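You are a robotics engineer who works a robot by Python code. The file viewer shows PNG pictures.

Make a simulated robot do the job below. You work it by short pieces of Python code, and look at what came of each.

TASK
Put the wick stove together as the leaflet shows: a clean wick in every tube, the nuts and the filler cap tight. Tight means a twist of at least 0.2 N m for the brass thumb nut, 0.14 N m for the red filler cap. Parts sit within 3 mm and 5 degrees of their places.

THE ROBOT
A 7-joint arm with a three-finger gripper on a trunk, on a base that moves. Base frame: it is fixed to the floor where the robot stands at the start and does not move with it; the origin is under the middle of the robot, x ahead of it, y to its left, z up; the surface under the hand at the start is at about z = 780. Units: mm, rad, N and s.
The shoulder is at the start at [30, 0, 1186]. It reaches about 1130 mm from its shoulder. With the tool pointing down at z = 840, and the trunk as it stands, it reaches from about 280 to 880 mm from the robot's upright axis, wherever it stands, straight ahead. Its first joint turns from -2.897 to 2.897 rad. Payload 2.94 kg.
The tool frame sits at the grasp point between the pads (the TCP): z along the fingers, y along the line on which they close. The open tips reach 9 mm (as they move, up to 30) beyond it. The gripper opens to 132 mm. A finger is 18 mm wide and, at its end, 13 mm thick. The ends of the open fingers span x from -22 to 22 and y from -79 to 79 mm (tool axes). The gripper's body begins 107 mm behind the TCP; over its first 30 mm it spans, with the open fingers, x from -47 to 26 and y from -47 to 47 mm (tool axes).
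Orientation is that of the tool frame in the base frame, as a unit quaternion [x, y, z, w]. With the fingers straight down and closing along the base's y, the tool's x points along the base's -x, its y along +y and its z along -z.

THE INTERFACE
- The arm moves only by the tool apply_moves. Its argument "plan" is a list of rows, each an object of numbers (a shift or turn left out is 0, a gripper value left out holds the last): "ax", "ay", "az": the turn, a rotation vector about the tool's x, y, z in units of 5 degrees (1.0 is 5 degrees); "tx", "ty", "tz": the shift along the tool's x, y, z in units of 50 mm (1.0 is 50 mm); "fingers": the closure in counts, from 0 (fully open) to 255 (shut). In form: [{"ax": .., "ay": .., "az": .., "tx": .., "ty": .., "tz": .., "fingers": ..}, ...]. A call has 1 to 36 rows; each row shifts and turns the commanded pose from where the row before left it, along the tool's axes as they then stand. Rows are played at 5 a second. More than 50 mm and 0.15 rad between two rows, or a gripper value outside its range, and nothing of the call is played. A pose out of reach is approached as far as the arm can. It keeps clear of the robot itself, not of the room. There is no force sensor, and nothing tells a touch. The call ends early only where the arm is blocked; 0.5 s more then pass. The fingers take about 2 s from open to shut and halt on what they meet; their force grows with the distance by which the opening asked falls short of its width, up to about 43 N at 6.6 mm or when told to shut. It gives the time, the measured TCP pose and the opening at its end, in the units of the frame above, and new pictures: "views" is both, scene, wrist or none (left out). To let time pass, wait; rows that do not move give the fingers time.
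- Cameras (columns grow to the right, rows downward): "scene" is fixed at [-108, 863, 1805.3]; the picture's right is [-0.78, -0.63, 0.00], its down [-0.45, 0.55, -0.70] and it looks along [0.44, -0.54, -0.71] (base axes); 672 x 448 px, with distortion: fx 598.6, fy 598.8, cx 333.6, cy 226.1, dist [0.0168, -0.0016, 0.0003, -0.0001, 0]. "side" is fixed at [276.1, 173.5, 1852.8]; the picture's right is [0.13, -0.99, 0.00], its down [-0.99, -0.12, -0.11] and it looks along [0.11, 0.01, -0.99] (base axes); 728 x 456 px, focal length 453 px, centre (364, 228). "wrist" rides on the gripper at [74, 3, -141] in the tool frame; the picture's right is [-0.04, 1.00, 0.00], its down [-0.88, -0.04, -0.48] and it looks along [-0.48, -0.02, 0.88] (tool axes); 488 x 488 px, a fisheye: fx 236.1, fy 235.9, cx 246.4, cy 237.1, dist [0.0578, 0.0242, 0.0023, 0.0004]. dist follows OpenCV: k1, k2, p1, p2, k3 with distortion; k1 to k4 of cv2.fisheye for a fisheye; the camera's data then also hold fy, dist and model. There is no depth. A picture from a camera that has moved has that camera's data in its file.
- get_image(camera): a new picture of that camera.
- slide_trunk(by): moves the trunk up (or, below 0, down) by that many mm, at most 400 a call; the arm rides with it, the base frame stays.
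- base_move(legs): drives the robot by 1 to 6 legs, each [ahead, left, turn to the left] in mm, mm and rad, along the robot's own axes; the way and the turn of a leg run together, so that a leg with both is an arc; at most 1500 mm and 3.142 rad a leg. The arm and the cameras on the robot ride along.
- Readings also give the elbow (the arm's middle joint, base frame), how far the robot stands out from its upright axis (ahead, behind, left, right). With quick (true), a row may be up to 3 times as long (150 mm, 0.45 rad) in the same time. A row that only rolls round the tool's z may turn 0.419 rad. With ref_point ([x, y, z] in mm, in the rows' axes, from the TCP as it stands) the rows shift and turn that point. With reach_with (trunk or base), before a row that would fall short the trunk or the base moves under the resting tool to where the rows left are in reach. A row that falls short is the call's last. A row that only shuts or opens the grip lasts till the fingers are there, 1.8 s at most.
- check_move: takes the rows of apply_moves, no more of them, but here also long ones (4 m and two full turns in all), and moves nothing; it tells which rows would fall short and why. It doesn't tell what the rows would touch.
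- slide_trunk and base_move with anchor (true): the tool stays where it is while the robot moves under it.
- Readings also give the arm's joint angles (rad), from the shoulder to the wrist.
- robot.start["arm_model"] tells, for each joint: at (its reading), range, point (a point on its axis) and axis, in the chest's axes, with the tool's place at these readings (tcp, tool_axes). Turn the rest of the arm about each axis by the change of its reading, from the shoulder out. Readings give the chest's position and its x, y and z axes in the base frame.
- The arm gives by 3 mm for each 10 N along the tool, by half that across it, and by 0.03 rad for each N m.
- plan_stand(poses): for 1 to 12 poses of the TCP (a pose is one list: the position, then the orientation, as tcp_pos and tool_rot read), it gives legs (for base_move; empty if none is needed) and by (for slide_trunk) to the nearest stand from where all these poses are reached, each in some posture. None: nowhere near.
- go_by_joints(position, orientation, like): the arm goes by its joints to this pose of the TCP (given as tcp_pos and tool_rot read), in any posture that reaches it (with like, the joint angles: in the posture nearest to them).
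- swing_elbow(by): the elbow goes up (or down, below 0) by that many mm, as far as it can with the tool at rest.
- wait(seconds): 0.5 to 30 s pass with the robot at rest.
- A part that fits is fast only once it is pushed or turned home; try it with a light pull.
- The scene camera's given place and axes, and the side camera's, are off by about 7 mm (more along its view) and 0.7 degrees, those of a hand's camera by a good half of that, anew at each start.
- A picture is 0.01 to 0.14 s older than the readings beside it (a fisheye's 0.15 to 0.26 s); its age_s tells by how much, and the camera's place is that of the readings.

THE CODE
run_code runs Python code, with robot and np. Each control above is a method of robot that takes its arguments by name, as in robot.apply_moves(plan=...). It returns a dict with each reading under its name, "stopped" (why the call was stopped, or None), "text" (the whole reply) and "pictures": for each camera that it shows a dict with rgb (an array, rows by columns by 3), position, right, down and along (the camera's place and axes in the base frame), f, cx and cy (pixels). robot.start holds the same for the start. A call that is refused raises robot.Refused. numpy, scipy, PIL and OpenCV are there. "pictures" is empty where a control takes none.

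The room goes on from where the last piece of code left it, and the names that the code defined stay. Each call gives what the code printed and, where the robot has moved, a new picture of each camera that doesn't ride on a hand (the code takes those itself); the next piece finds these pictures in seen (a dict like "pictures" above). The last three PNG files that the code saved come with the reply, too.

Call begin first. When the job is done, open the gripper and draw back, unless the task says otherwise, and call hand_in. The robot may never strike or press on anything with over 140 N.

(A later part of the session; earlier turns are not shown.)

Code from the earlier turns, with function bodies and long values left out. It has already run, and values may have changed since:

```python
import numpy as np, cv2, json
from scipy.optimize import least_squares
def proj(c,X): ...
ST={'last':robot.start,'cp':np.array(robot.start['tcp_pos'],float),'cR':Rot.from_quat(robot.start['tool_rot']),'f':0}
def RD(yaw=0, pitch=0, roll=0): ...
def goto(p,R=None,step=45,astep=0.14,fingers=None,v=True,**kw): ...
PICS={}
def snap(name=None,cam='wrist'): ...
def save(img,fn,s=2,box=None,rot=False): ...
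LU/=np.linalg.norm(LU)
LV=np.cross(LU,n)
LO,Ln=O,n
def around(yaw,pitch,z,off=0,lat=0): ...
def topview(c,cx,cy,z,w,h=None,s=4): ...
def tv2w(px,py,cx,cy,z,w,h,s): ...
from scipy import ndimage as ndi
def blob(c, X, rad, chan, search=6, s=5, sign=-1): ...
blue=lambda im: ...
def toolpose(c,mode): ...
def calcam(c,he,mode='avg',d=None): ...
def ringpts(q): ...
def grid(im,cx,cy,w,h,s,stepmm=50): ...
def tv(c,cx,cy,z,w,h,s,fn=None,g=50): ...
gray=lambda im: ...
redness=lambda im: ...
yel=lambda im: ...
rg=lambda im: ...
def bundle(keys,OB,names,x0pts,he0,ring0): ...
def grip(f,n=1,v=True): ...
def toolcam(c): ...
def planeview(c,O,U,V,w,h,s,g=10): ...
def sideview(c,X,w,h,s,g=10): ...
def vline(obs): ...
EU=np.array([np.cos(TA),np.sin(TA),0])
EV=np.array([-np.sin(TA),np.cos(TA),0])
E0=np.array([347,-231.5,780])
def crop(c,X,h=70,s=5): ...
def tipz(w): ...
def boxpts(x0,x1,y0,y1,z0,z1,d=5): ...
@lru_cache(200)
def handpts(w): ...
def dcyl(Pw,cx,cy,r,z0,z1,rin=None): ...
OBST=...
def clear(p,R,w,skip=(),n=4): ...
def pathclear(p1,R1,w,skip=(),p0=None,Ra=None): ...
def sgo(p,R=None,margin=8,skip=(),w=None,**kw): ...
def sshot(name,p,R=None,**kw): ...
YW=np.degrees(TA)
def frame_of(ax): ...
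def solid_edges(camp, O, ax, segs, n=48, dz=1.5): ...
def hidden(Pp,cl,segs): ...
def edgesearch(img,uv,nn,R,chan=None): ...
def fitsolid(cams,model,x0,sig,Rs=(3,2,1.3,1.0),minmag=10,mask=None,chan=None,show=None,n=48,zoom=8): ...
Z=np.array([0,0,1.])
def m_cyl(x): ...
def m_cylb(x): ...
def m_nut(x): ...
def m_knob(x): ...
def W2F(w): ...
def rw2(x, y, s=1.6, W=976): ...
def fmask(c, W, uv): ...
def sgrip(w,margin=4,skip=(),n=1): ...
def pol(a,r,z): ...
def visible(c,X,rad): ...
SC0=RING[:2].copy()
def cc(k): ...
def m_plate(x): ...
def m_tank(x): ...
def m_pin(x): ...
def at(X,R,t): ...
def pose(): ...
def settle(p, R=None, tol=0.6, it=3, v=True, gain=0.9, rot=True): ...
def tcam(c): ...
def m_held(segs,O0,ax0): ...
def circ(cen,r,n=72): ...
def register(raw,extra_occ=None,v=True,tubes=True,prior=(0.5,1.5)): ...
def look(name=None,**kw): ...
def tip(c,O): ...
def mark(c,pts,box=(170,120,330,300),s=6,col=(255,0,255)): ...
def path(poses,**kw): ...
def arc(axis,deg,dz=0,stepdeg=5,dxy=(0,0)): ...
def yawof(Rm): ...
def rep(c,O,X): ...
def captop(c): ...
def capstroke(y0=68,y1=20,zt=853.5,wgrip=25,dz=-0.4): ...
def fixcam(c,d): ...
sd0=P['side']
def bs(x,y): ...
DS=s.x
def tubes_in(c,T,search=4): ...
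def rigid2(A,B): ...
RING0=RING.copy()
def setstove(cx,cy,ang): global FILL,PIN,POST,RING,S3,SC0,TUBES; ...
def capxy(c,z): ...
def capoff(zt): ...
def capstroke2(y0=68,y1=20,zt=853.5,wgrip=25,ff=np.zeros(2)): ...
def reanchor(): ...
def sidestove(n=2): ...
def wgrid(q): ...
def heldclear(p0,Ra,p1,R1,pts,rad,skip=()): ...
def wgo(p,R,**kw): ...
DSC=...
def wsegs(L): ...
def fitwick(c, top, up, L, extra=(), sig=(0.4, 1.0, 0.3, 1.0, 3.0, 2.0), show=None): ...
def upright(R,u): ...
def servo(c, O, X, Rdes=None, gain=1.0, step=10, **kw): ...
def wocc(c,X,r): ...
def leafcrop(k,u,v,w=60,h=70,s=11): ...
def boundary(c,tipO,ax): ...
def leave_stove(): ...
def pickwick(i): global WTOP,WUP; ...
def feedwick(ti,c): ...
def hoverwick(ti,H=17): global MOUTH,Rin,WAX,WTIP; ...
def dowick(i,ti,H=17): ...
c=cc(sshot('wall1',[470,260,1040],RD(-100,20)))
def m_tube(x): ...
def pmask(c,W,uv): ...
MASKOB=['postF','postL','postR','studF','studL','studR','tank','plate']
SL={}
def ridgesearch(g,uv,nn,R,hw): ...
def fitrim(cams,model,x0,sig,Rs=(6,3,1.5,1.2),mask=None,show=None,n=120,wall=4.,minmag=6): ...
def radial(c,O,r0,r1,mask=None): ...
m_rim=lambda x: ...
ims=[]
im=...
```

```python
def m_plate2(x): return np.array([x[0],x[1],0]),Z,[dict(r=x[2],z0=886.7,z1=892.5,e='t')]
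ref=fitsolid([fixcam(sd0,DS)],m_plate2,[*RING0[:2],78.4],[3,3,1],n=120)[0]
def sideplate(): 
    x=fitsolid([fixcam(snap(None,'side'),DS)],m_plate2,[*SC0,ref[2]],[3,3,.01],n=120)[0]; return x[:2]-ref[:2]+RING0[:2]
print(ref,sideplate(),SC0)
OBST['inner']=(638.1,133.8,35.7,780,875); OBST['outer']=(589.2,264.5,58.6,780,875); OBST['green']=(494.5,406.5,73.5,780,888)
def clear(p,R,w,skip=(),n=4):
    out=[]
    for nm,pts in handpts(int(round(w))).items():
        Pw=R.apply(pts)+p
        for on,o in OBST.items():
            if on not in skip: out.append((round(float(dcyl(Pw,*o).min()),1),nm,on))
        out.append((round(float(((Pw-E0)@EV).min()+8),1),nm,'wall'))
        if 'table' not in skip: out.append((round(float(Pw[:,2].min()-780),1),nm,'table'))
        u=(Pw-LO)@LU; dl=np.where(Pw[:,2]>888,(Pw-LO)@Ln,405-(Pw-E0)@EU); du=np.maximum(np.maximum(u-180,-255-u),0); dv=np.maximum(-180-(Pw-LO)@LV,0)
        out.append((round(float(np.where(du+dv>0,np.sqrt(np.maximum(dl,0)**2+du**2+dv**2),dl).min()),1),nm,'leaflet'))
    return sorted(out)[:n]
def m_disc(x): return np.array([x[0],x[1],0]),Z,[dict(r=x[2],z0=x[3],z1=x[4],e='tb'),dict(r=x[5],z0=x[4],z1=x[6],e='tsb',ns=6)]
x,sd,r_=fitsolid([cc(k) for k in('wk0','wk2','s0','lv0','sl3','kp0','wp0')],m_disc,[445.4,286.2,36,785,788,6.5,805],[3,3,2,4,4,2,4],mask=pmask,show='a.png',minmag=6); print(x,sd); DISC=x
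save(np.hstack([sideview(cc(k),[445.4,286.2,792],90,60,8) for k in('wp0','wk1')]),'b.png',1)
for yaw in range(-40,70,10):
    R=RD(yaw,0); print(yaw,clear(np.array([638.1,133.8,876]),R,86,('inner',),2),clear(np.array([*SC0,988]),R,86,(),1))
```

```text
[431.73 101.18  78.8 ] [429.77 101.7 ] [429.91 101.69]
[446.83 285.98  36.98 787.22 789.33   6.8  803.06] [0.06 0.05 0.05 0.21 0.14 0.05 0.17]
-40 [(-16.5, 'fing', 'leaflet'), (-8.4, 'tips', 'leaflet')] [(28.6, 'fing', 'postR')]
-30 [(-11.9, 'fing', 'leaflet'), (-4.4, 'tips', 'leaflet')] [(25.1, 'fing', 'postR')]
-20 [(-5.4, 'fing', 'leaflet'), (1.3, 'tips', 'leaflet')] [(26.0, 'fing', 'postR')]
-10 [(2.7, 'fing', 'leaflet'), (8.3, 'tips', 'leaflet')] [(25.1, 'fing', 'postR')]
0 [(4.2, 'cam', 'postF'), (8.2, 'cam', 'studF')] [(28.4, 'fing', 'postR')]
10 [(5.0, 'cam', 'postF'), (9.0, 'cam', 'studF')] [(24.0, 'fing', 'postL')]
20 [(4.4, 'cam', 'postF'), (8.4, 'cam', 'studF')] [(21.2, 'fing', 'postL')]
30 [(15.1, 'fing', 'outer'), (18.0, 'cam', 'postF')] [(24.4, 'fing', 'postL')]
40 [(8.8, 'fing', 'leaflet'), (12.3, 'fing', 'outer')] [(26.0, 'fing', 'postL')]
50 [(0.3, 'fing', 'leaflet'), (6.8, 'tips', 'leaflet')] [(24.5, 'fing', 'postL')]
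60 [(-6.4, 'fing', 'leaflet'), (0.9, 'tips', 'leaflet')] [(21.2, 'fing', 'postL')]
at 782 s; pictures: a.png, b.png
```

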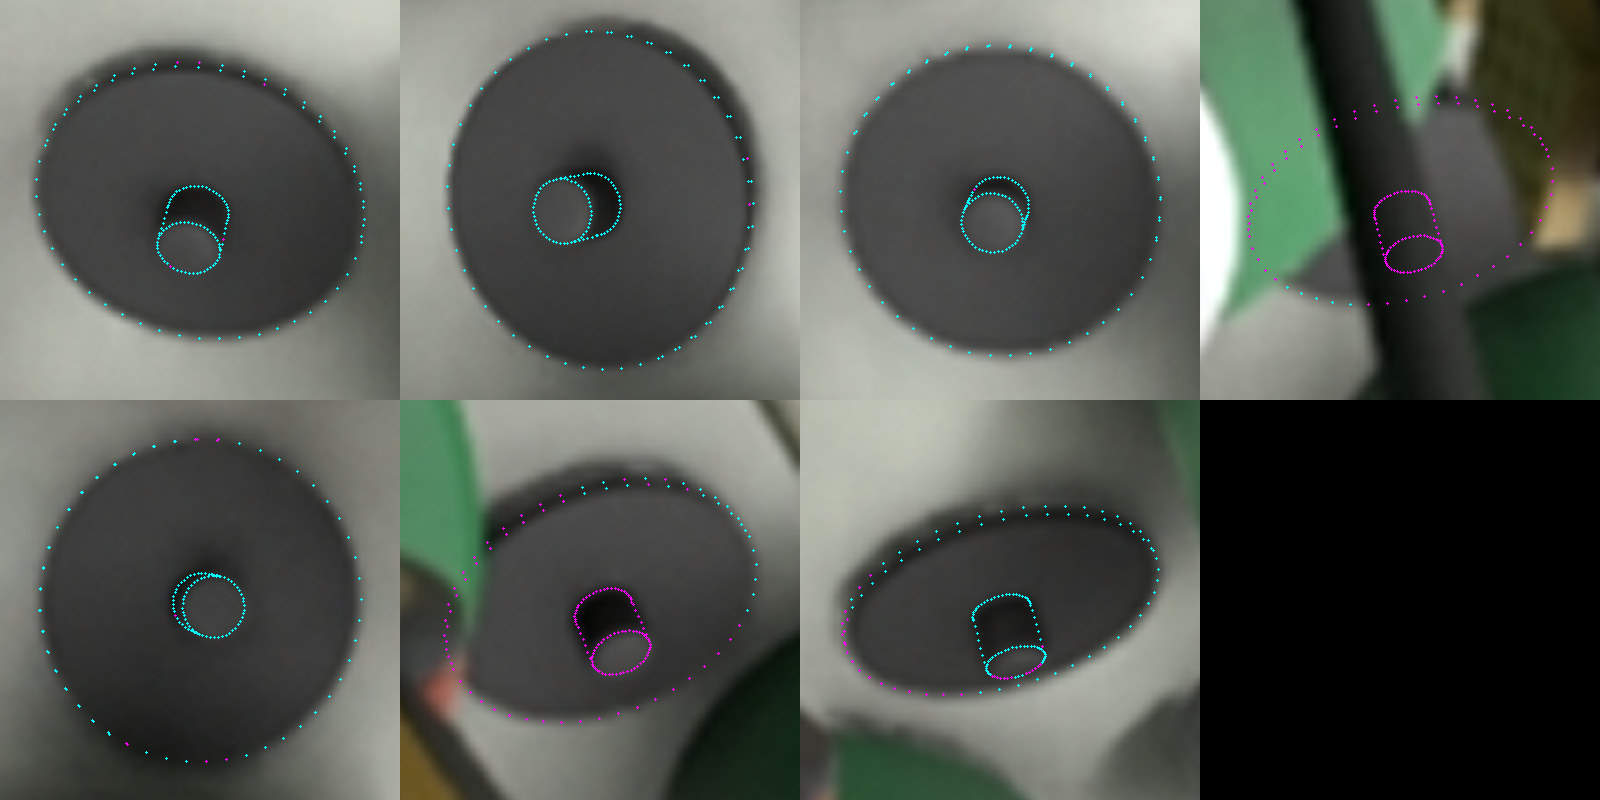

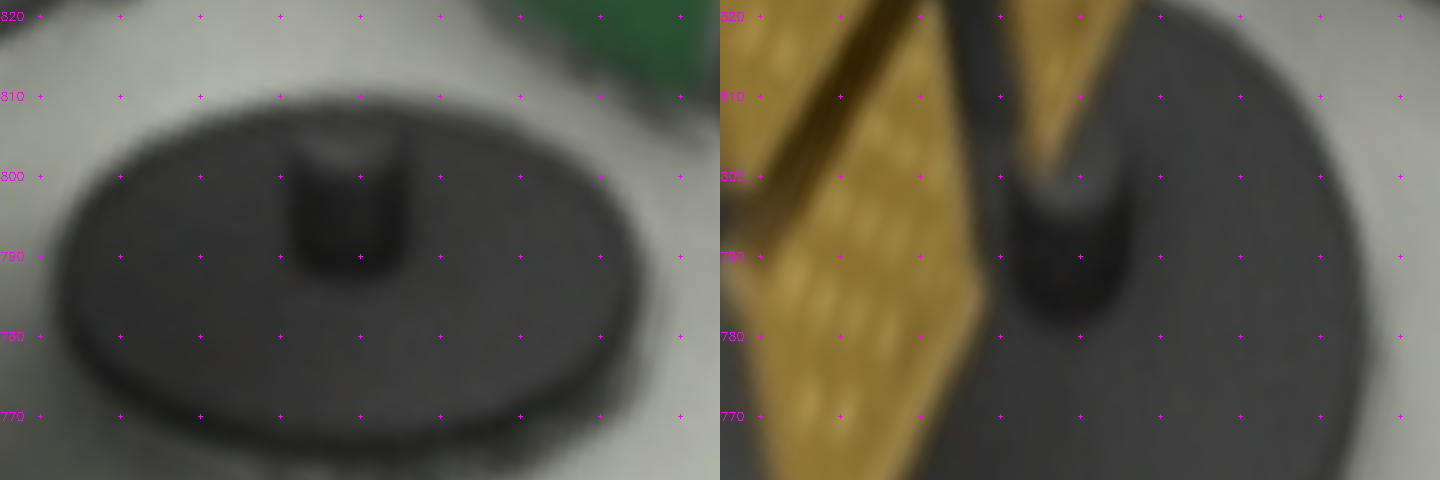

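```python
OBST['disc']=(446.8,286,37,780,804)
def rimfit(c,x0,z,r,mask=fmask,show=None,Rs=(4,2,1.5),**kw):
    x,r_,n_=fitrim([c],lambda x:(np.array([x[0],x[1],z]),Z,r),x0[:2],[5,5],mask=mask,Rs=Rs,show=show,**kw); return x,r_,n_
Ri=RD(30,0); IN=np.array([638.1,133.8,874.5])
sgrip(88); sgo([600,200,1090],Ri); sgo(IN+[0,0,120],Ri); reanchor(); sgo(IN+[0,0,45],Ri,step=20)
ST['last']=robot.wait(seconds=0.5); c=cc(snap()); x,r_,n_=rimfit(c,IN,874.3,33.7); print(x,r_,n_,c['tp'])
servo(c,np.zeros(3),[*x,876],Ri,step=12); ST['last']=robot.wait(seconds=0.5); c0=cc(snap('in0')); x,r_,n_=rimfit(c0,IN,874.3,33.7,show='b.png'); print(x,r_,n_,c0['tp'])
print('in tool',c0['tR'].T@(np.array([*x,874.3])-c0['tp']))
save(c0,'a.png',2,rot=True)
```

```text
grip 85 w 88.2 t 783.2
clear (88.4, 'tips', 'green', np.float64(0.0))
t 785.1 tcp [598.2, 200.8, 1090.7] err [-1.8  0.8  0.7] [ 0.48 -0.46  0.13] w 88.2
clear (66.0, 'tips', 'leaflet', np.float64(1.0))
t 786.3 tcp [637.5, 135.6, 995.1] err [-0.6  1.8  0.6] [ 0.01 -0.47  0.13] w 88.2
clear (22.5, 'tips', 'inner', np.float64(1.0))
t 788.1 tcp [637.7, 132.2, 919.0] err [-0.4 -1.6 -0.5] [0.33 0.09 0.02] w 88.2
[637.72 133.63] 0.12256396641693784 [76] [637.98 131.78 919.62]
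[638.34 133.78] 0.06119592319643099 [66] [637.55 134.15 875.74]
in tool [-0.5  -0.71  1.44]
at 790 s; pictures: scene, side, b.png, a.png
```

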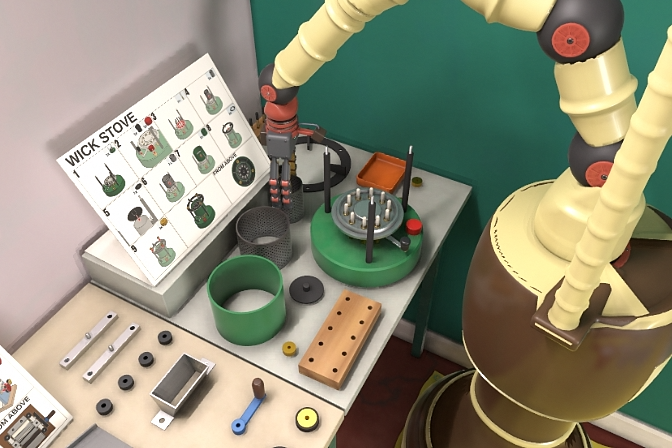

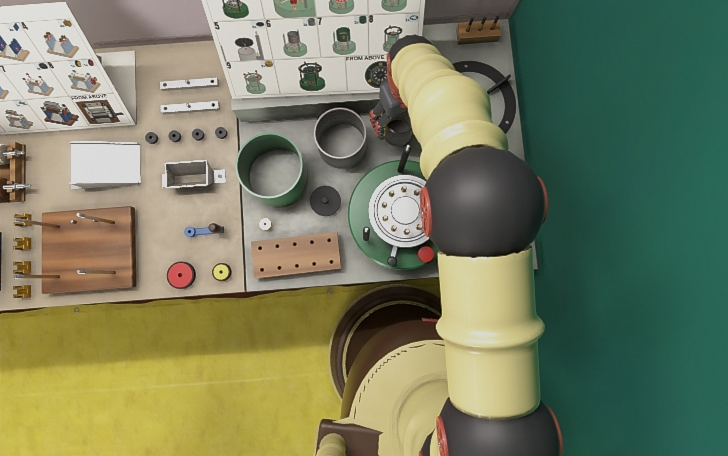

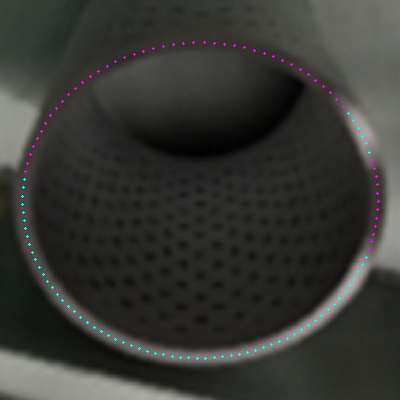

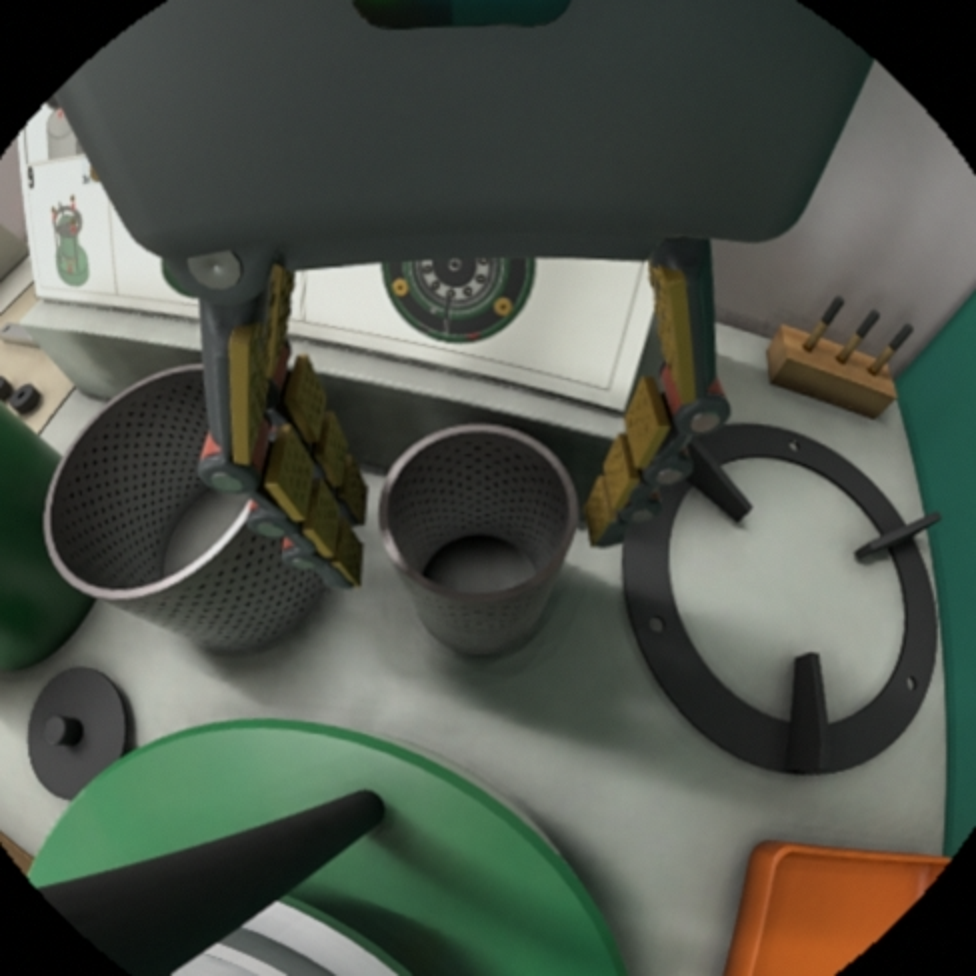

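```python
grip(W2F(76)); grip(W2F(64),2); c1=cc(snap('in1')); del OBST['inner']
goto(ST['cp']+[0,0,15],step=8); sgo(ST['cp']*[1,1,0]+[0,0,1150],step=30)
sgo([*SC0,1150],RD(10,0),step=30); reanchor(); sgo([*SC0,1030],RD(10,0),step=25); ST['last']=robot.wait(seconds=0.5); c=cc(snap('in2'))
def m_heldtube(r,rin,H,O0,e='bsj'):
    return lambda x:(np.array(O0)+x[:3],[np.radians(x[3]),np.radians(x[4]),-1],[dict(r=r,rin=rin,hollow=True,z0=-H,z1=0,e=e,ns=16)])
def heldtube(c,r,H,O0,show=None,sig=(3,3,1,2,2)):
    tc=tcam(c)
    xr,r_,n_=fitrim([tc],lambda x:(np.array([x[0],x[1],O0[2]]),Z,r),O0[:2],[4,4],mask=fmask,Rs=(4,2,1.5))
    O=np.array([*xr,O0[2]]); m=m_heldtube(r+2,r-2,H,O)
    x,sd,r2=fitsolid([tc],m,np.zeros(5),[.05,.05,.05,*sig[3:]],mask=fmask,Rs=(3,2,1.3),n=90,show=show,minmag=6)
    O,ax,_=m(x); ax=np.array(ax)/np.linalg.norm(ax); return O,ax,O-H*ax,(r_,n_,r2,x[3:])
for k in('in0','in1','in2'): print(k,*heldtube(PICS[k],33.7,93.5,np.array([0,0,1.5]),show='b.png'))
save(c,'a.png',4,box=(130,90,370,330),rot=True)
```

```text
grip 108 w 76.3 t 791.3
grip 131 w 69.3 t 792.9
t 793.7 tcp [639.2, 134.7, 891.7] err [ 1.36 -0.95  0.82] [-0.1   0.14  0.13] w 69.3
clear (18.7, 'cam', 'postF', np.float64(0.0))
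t 796.0 tcp [638.2, 133.0, 1150.6] err [ 0.36 -2.65  0.6 ] [-0.1   0.14  0.13] w 69.3
clear (94.4, 'tips', 'studF', np.float64(0.39))
t 798.5 tcp [428.7, 100.0, 1149.9] err [-1.21 -1.69 -0.1 ] [ 0.1   0.12 -0.02] w 69.3
clear (34.7, 'fing', 'postL', np.float64(1.0))
t 801.2 tcp [430.9, 102.4, 1029.3] err [ 0.99  0.71 -0.7 ] [ 0.24 -0.09 -0.02] w 69.3
in0 [-1.92 -0.63  1.51] [-0.02 -0.   -1.  ] [-0.05 -0.56 94.99] (0.06857470184476155, [65], 0.1356034943020022, array([-1.15, -0.04]))
in1 [-1.11  0.54  1.51] [-0.02 -0.   -1.  ] [ 0.6   0.62 95.  ] (0.041112242091432945, [60], 0.17494078643787597, array([-1.05, -0.05]))
in2 [-4.39 -0.39  1.5 ] [-0.04 -0.02 -1.  ] [-0.31  1.09 94.9 ] (0.6515035376193872, [56], 0.2521927186269534, array([-2.5, -0.9]))
at 802 s; pictures: scene, side, b.png, a.png
```

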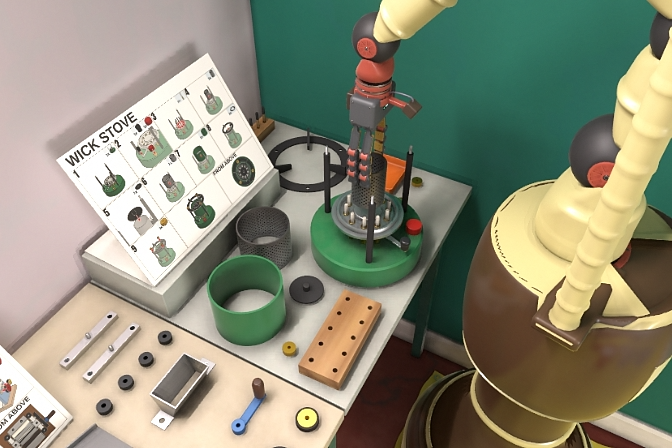

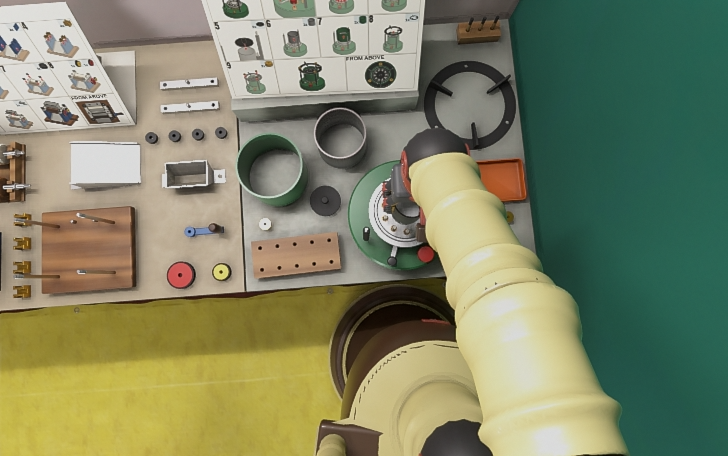

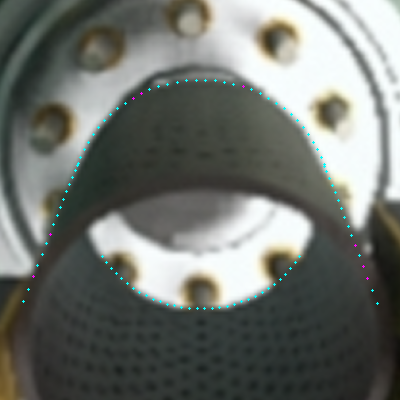

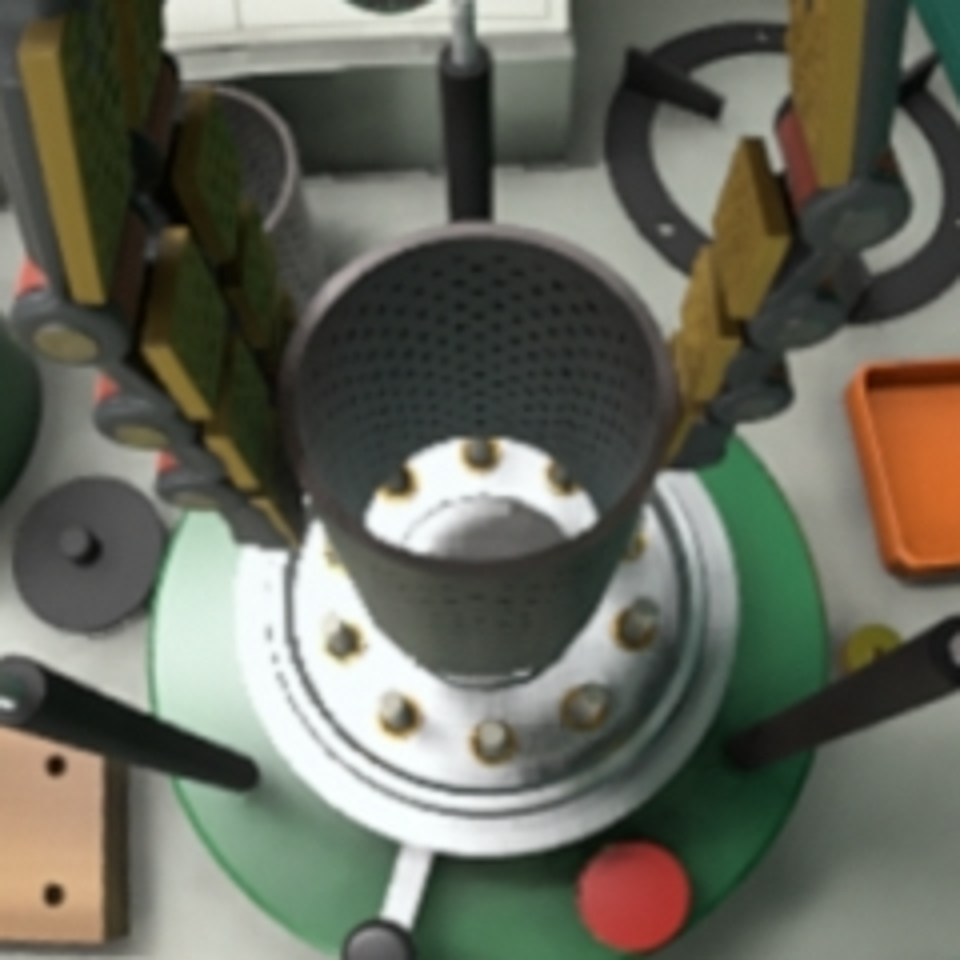

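```python
def heldmask(r,H,O):
    def m(c,W,uv):
        ok=pmask2(c,W,uv); Q=(W-c['tp'])@c['tR']; cam=(c['position']-c['tp'])@c['tR']; s=np.linspace(0.005,1,200); L=Q[:,None]+(cam-Q)[:,None]*s[None,:,None]
        rr=np.hypot(L[...,0]-O[0],L[...,1]-O[1]); return ok&~((rr<r+3.5)&(rr>r-3.5)&(L[...,2]>O[2]-H-1)&(L[...,2]<O[2]+1)).any(1)
    return m
def pmask2(c,W,uv):
    ok=fmask(c,W,uv); s=np.linspace(0.01,1,200); L=(W[:,None]+(c['position']-W)[:,None]*s[None,:,None])
    for k in OBST:
        if k[:4] in('post','stud','snut','leve','fill') or k[:2]=='s_': ok&=dcyl(L.reshape(-1,3),*OBST[k]).reshape(len(W),-1).min(1)>1
    return ok
def stovexy(c,mask,show=None,plate=True):
    segs=[dict(r=125.2,z0=780,z1=840.8,e='t'),dict(r=78.4,z0=886.7,z1=892.5,e='t' if plate else '')]
    out=[]
    for sg in ([segs[0],dict(segs[1],e='')],[dict(segs[0],e=''),segs[1]]):
        if any(s['e'] for s in sg): out.append(fitsolid([c],lambda x:(np.array([x[0],x[1],0]),Z,sg),SC0,[5,5],mask=mask,n=120,Rs=(3,1.5,1),show=show)[0])
    return np.array(out)
for k in('wall0','b0','b1','b2'): print(k,stovexy(cc(k),pmask2)-(SC0 if k=='wall0' else RING0[:2]))
FOOT=np.array([0,0.9,95.]); hm=heldmask(33.7,93.5,FOOT)
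o=stovexy(c,hm,show='b.png'); print(o-SC0,tip(c,FOOT)[:2]-o[1])
Rv=RD(10,0)
servo(c,FOOT,[*o.mean(0),912],Rv); ST['last']=robot.wait(seconds=0.5); c=cc(snap()); o=stovexy(c,hm); print(o-SC0,tip(c,FOOT)-[*o.mean(0),892.5])
servo(c,FOOT,[*o.mean(0),902],Rv); ST['last']=robot.wait(seconds=0.5); c=cc(snap()); o=stovexy(c,hm); print(o-SC0,tip(c,FOOT)-[*o.mean(0),892.5])
save(c,'a.png',4,box=(130,90,370,330),rot=True)
```

```text
wall0 [[-0.49 -0.2 ]
 [-0.62 -0.33]]
b0 [[0.2  0.19]
 [0.07 0.13]]
b1 [[-0.01 -0.32]
 [ 0.05  0.01]]
b2 [[ 0.06 -0.13]
 [-0.01 -0.12]]
[[-0.11  0.58]
 [-0.62  0.53]] [1.49 0.75]
[[ 0.08  0.16]
 [-0.37  0.23]] [ 0.27  0.36 19.77]
[[-0.61 -0.33]
 [-0.93 -0.1 ]] [ 0.39 -0.38 10.37]
at 805 s; pictures: scene, side, b.png, a.png
```

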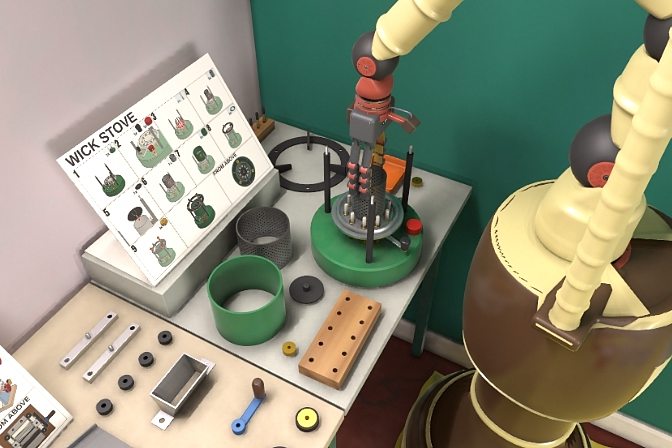

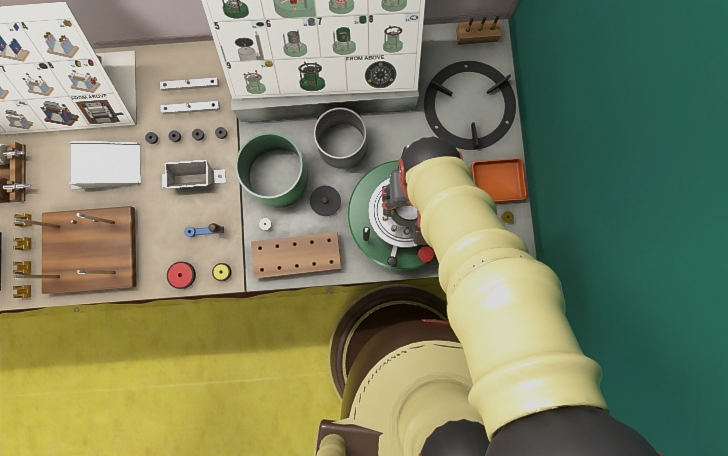

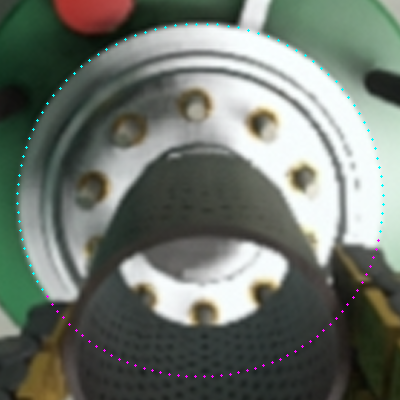

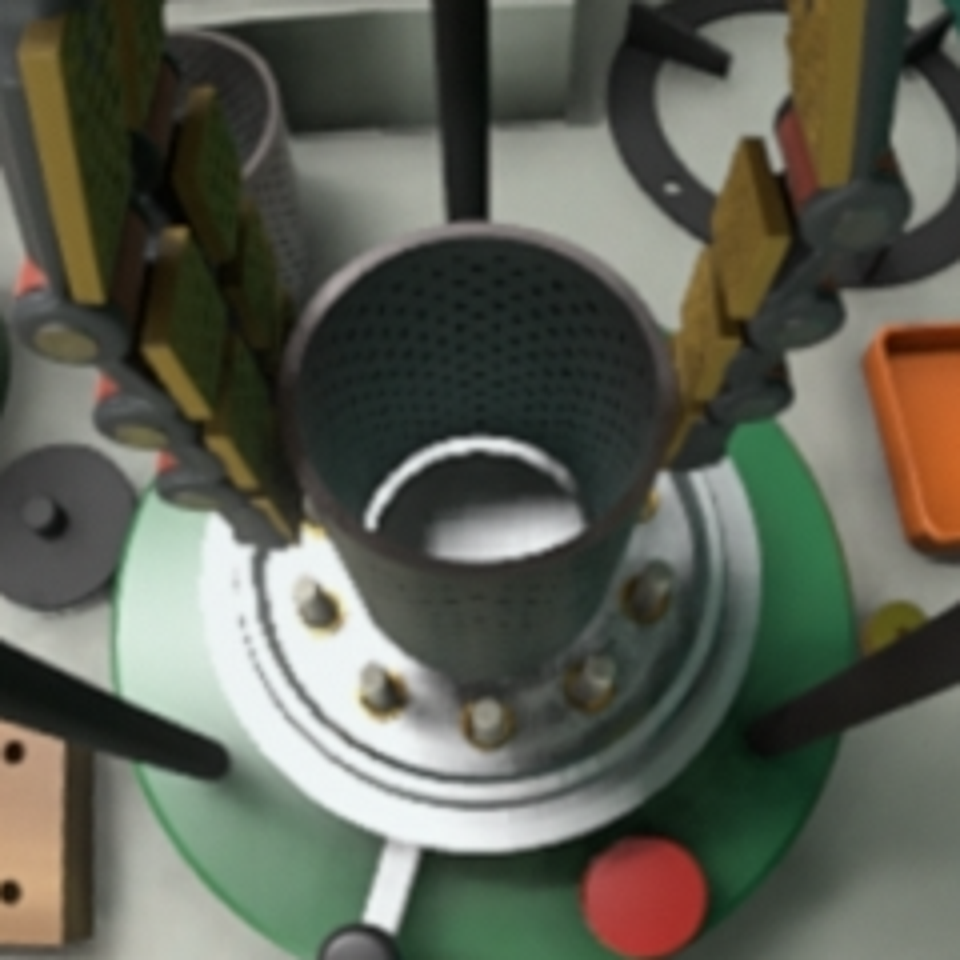

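```python
def lower(O,zref,steps,thr=1.8):
    ST['last']=robot.wait(seconds=0.5); c=cc(snap()); e0=(c['tp']-ST['cp'])
    for dz in steps:
        goto(ST['cp']+[0,0,-dz],step=4,v=False); ST['last']=robot.wait(seconds=0.5); c=cc(snap()); e=c['tp']-ST['cp']-e0
        print('  down',dz,'height %.2f'%(tip(c,O)[2]-zref),'err',e,'w',c['w'])
        if e[2]>thr: break
    return c,e
c,e=lower(FOOT,892.5,[4,3,2,2,2,1.5])
save(c,'a.png',4,box=(130,90,370,330),rot=True)
```

```text
down 4 height 6.25 err [ 0.17  1.22 -0.12] w 69.3
  down 3 height 3.41 err [1.03 2.22 0.04] w 69.3
  down 2 height 0.66 err [ 0.9   1.54 -0.71] w 69.3
  down 2 height 0.74 err [1.38 1.54 1.37] w 69.3
  down 2 height 0.70 err [1.38 1.57 3.33] w 69.3
at 810 s; pictures: scene, side, a.png
```

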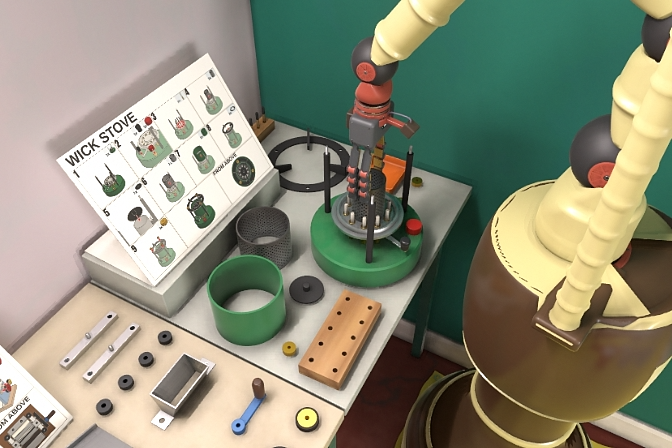

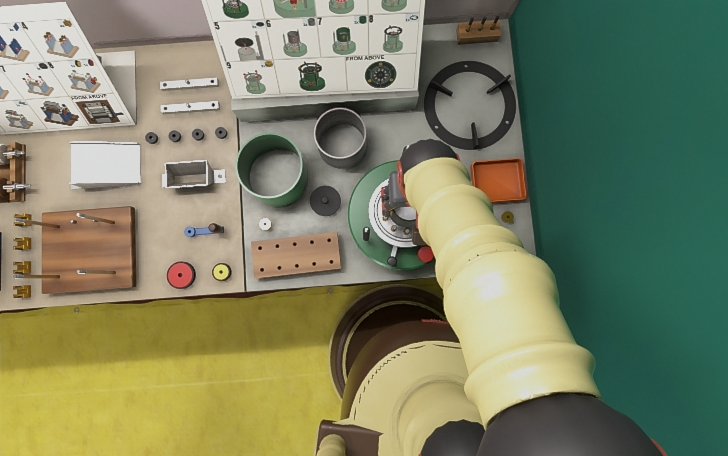

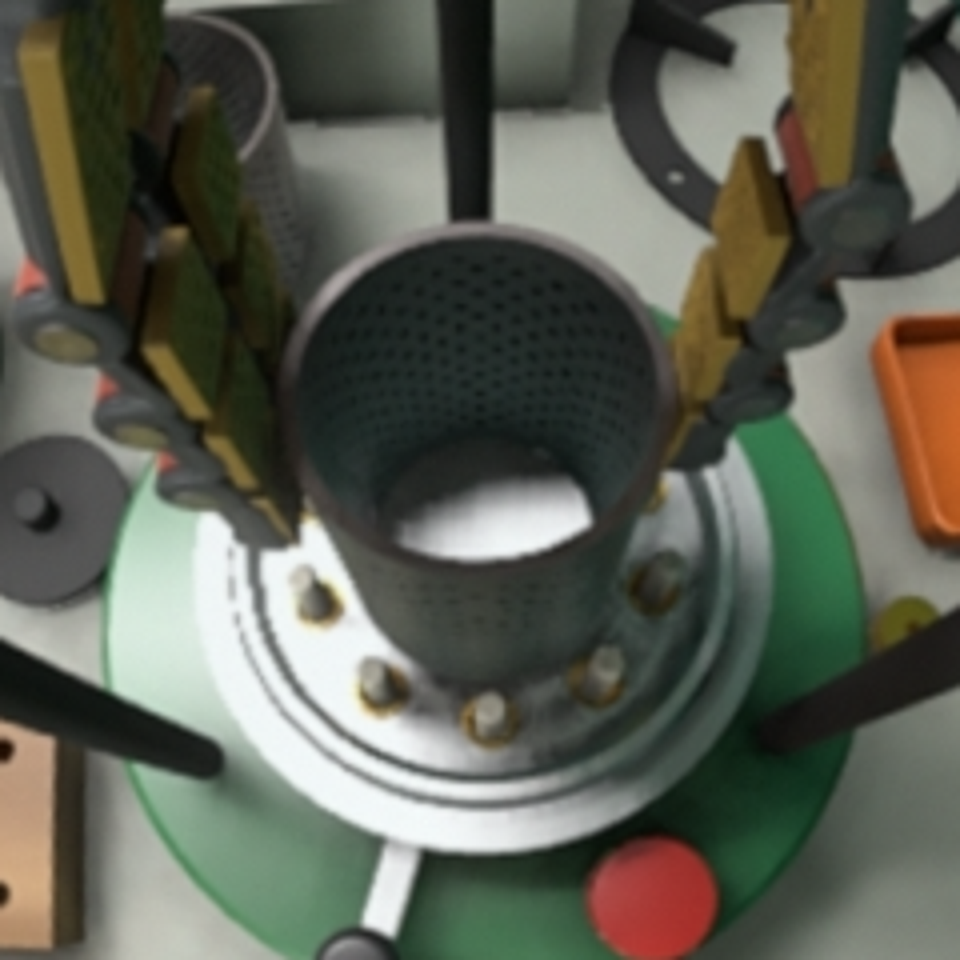

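```python
def center_and_release(O,hm,e,wopen,zref=892.5,plate=True):
    goto(ST['cp']+[0,0,e[2]+1.2],v=False)
    for it in range(3):
        ST['last']=robot.wait(seconds=0.5); c=cc(snap()); o=stovexy(c,hm,plate=plate).mean(0); d=tip(c,O)-[*o,zref]; print('  off',d)
        if np.abs(d[:2]).max()<0.5: break
        goto(ST['cp']-[d[0]*.9,d[1]*.9,0],v=False)
    goto(ST['cp']+[0,0,-2.0],v=False); grip(W2F(wopen),2)
center_and_release(FOOT,hm,e,88)
sgo(ST['cp']+[0,0,60],step=15); OBST['s_inner']=(*SC0,35.7,892,987)
ST['last']=robot.wait(seconds=0.5); c=cc(snap('in3')); o=stovexy(c,pmask2).mean(0); x,r_,n_=rimfit(c,SC0,986.5,33.7,show='b.png'); print(o,x,x-o,r_,n_)
save(c,'a.png',4,box=(130,70,370,310),rot=True)
for yaw in range(-90,91,15):
    R=RD(yaw,0); print(yaw,clear(np.array([446.8,286,791.5+29]),R,26,('disc',),2))
```

```text
off [0.04 0.1  0.76]
grip 85 w 88.4 t 813.1
clear (22.3, 'fing', 'postL', np.float64(0.0))
t 814.3 tcp [430.2, 102.0, 1047.9] err [1.57 0.79 1.  ] [ 0.14 -0.27 -0.2 ] w 88.4
[430.31 102.43] [430.78 102.9 ] [0.47 0.46] 0.24239405595625185 [57]
-90 [(10.9, 'tips', 'table'), (21.3, 'fing', 'green')]
-75 [(10.9, 'tips', 'table'), (12.8, 'fing', 'green')]
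-60 [(8.5, 'fing', 'green'), (10.9, 'tips', 'table')]
-45 [(9.1, 'fing', 'green'), (10.9, 'tips', 'table')]
-30 [(10.9, 'tips', 'table'), (14.4, 'fing', 'green')]
-15 [(10.9, 'tips', 'table'), (15.0, 'fing', 'green')]
0 [(9.6, 'fing', 'green'), (10.9, 'tips', 'table')]
15 [(8.3, 'fing', 'green'), (10.9, 'tips', 'table')]
30 [(10.9, 'tips', 'table'), (12.1, 'fing', 'green')]
45 [(10.9, 'tips', 'table'), (20.1, 'fing', 'green')]
60 [(10.9, 'tips', 'table'), (28.4, 'cam', 'postL')]
75 [(10.9, 'tips', 'table'), (32.9, 'fing', 'table')]
90 [(10.9, 'tips', 'table'), (32.9, 'fing', 'table')]
at 815 s; pictures: scene, side, b.png, a.png
```

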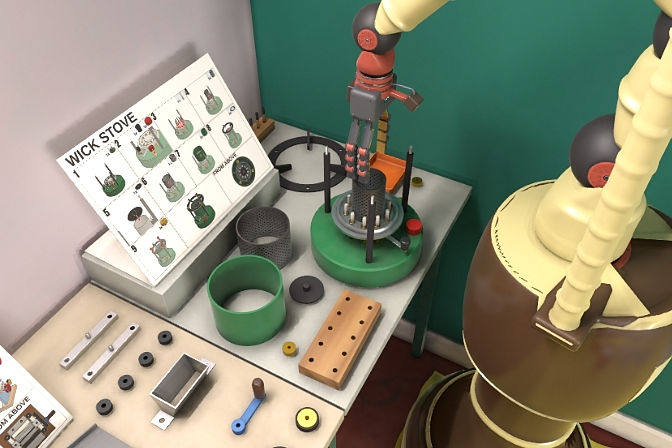

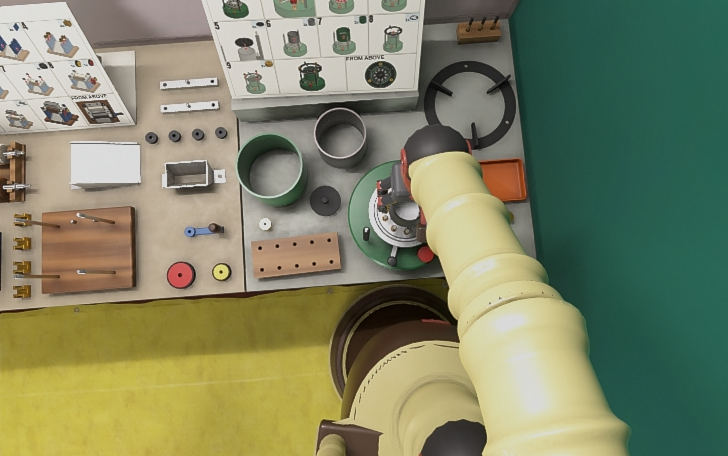

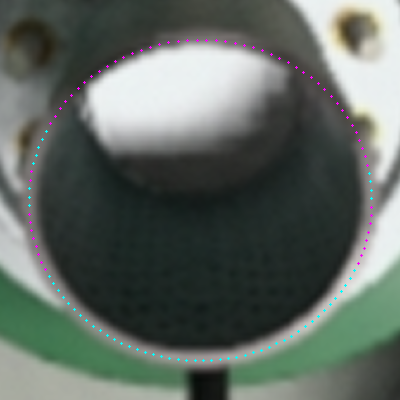

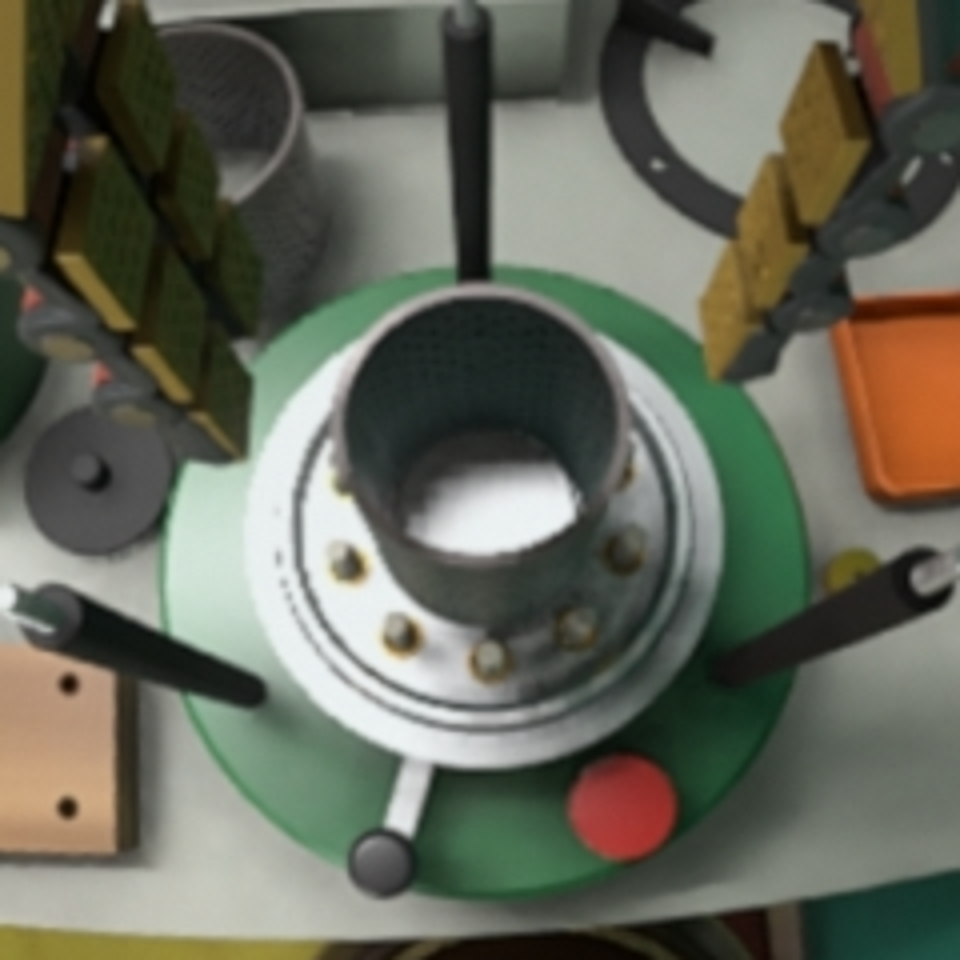

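```python
Rd=RD(-15,0); DK=np.array([446.8,286,789.3])
sgo([*SC0,1085]); grip(W2F(28),v=False); sgo([*DK[:2],1085],Rd); sgo(DK+[0,0,120],Rd); reanchor(); sgo(DK+[0,0,58],Rd,step=20,margin=5)
dsegs=[dict(r=37,z0=-2.5,z1=0,e='t'),dict(r=6.9,z0=0,z1=13.8,e='tsb',ns=6)]
def discfit(c,X,show=None): return fitsolid([c],lambda x:(np.array([x[0],x[1],X[2]]),Z,dsegs),X[:2],[4,4],mask=fmask,minmag=6,show=show,n=72)[0]
ST['last']=robot.wait(seconds=0.5); c=cc(snap()); x=discfit(c,DK); print(x,c['tp'])
servo(c,np.array([0,0,29.6]),[*x,791.8],Rd,step=10); ST['last']=robot.wait(seconds=0.5); c0=cc(snap('d0')); x=discfit(c0,DK,'b.png'); DO=c0['tR'].T@(np.array([*x,DK[2]])-c0['tp']); print(x,DO)
if np.abs(DO[:2]).max()>0.8: goto(ST['cp']+ST['cR'].apply([DO[0],DO[1],0]))
grip(W2F(18)); grip(W2F(6),2); c1=cc(snap('d1')); goto(ST['cp']+[0,0,25],step=10); ST['last']=robot.wait(seconds=0.5); c2=cc(snap('d2'))
md=m_held(dsegs,[0,0,DO[2]],[0,0,-1])
for k in('d0','d1','d2'): xx=fitsolid([tcam(PICS[k])],md,np.zeros(5),[3,3,1,3,3],mask=fmask,minmag=6,n=72)[0]; print(k,xx,md(xx)[0])
save(np.hstack([k['rgb'][150:290,180:320] for k in(c2,c1,c0)]),'a.png',4,rot=True)
```

```text
clear (32.2, 'fing', 'studL', np.float64(0.0))
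t 815.5 tcp [431.7, 102.0, 1086.2] err [1.79 0.31 1.2 ] [ 0.14 -0.27 -0.2 ] w 88.4
clear (48.3, 'tips', 'studL', np.float64(0.25))
t 818.6 tcp [448.3, 285.0, 1086.0] err [ 1.5 -1.   1. ] [ 0.24  0.08 -0.17] w 27.8
clear (24.4, 'fing', 'green', np.float64(1.0))
t 819.9 tcp [448.5, 287.0, 910.6] err [1.7 1.  1.3] [ 0.26  0.2  -0.17] w 27.8
clear (13.6, 'tips', 'disc', np.float64(1.0))
t 821.7 tcp [446.2, 286.3, 846.5] err [-0.6  0.3 -0.8] [-0.34  0.04  0.07] w 27.8
[447.01 285.96] [446.87 286.15 847.03]
[446.81 285.  ] [ 0.08 -0.2  32.66]
grip 220 w 18.1 t 825.0
grip 243 w 13.8 t 826.4
t 827.5 tcp [447.6, 285.4, 845.6] err [ 0.66 -0.42 -1.07] [-0.16  0.12 -0.04] w 13.8
d0 [ 0.03 -0.18 -0.01 -1.59 -0.29] [-0.03 -0.18 32.67]
d1 [-0.08  0.79 -0.36 -1.63 -2.18] [ 0.08  0.79 33.01]
d2 [-0.86  1.1  -0.28  5.57 -1.12] [ 0.86  1.1  32.94]
at 828 s; pictures: scene, side, b.png, a.png
```

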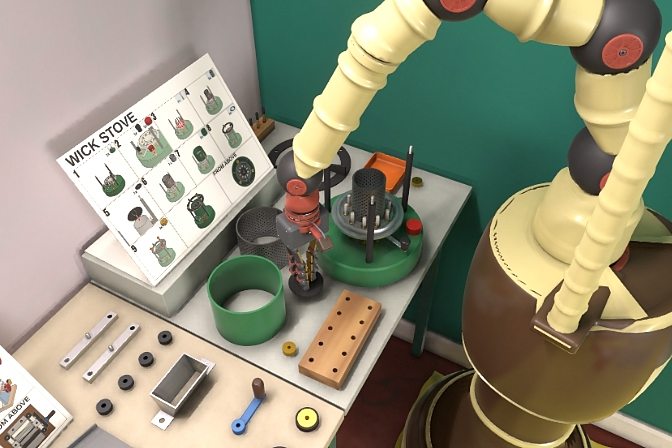

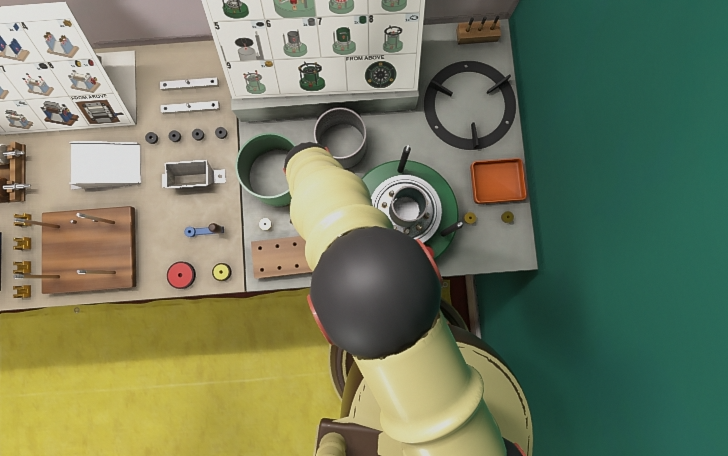

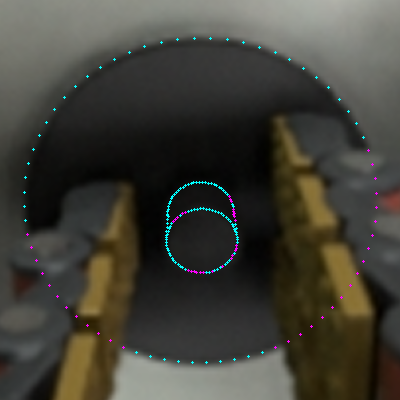

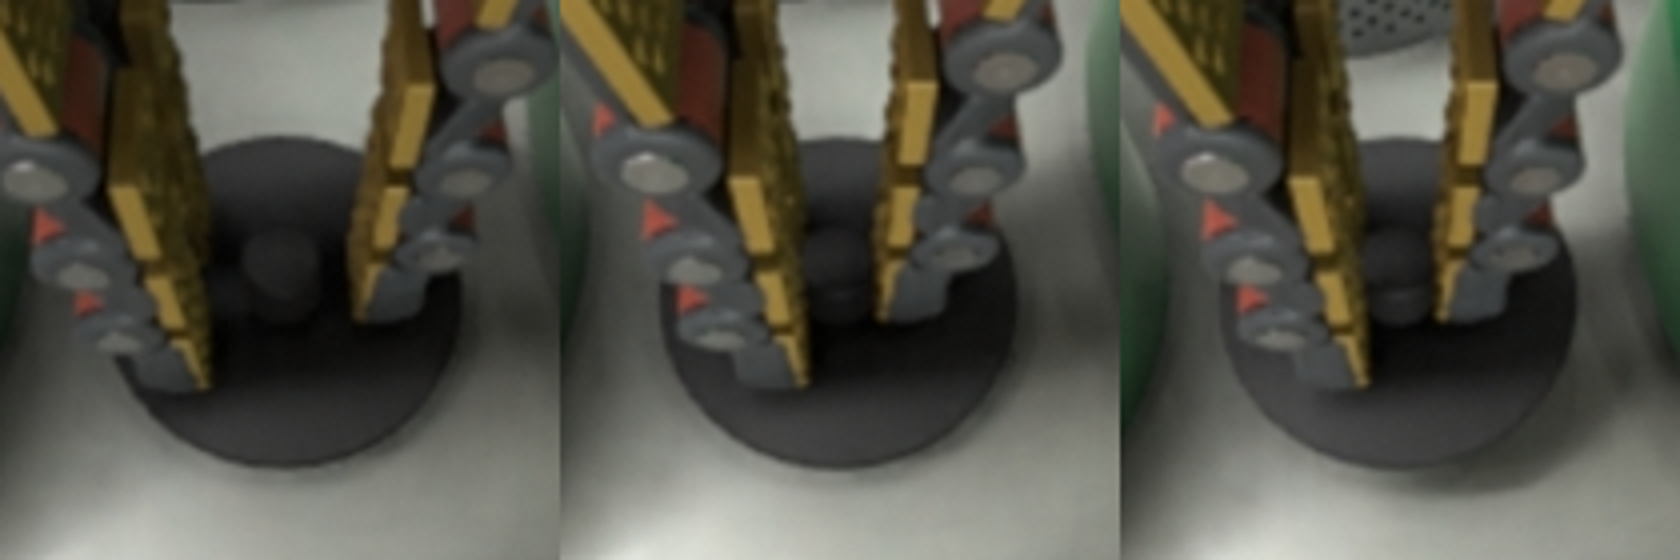

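```python
DO=np.array([0.1,0.9,32.9]); del OBST['disc']
sgo(ST['cp']*[1,1,0]+[0,0,1110],step=30); sgo([*SC0,1110],RD(10,0),step=30); reanchor(); Rv=RD(10,0); sgo([*SC0,1060],Rv,step=20)
def dmask(c,W,uv):
    ok=pmask2(c,W,uv); Q=(W-c['tp'])@c['tR']; cam=(c['position']-c['tp'])@c['tR']; s=(DO[2]-Q[:,2])/(cam[2]-Q[:,2]); X=Q+(cam-Q)*s[:,None]
    return ok&(np.hypot(X[:,0]-DO[0],X[:,1]-DO[1])>39.5)
SOFF=np.array([0.47,0.46])
for h in (1022,1008,1000):
    ST['last']=robot.wait(seconds=0.5); c=cc(snap()); o=stovexy(c,dmask).mean(0); print(o-SC0,tip(c,DO)-[*(o+SOFF),0]); servo(c,DO,[*(o+SOFF),h],Rv)
ST['last']=robot.wait(seconds=0.5); c=cc(snap()); o=stovexy(c,dmask).mean(0); print(o-SC0,tip(c,DO)-[*(o+SOFF),0])
save(mark(c,[circ([*(o+SOFF),986.5],35.7,60)[0],circ(tip(c,DO),37,60)[0]],box=(150,110,350,300),s=5),'a.png',1)
cS=fixcam(snap(None,'scene'),DSC); save(mark(cS,[circ([*(SC0+SOFF),986.5],35.7,40)[0],circ(tip(c,DO),37,40)[0]],box=(335,140,405,210),s=10)[::-1,::-1],'b.png',1)
```

```text
clear (24.5, 'fing', 'green', np.float64(0.0))
t 830.2 tcp [446.5, 286.0, 1110.1] err [-0.44  0.18  0.1 ] [-0.06 -0.01  0.08] w 13.8
clear (66.4, 'tips', 'studL', np.float64(0.69))
t 832.0 tcp [428.8, 100.7, 1108.4] err [-1.11 -0.99 -1.6 ] [-0.08 -0.35 -0.24] w 13.8
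clear (44.0, 'tips', 's_inner', np.float64(1.0))
t 833.4 tcp [431.0, 103.8, 1060.2] err [1.09 2.11 0.2 ] [0.11 0.01 0.1 ] w 13.8
[-0.25  0.91] [  -0.48    1.16 1027.88]
[-0.75  0.94] [  -0.29    0.45 1021.75]
[1.12 0.86] [  -0.26   -1.1  1007.67]
[-1.32  0.75] [  0.48  -0.29 999.61]
at 838 s; pictures: scene, side, a.png, b.png
```

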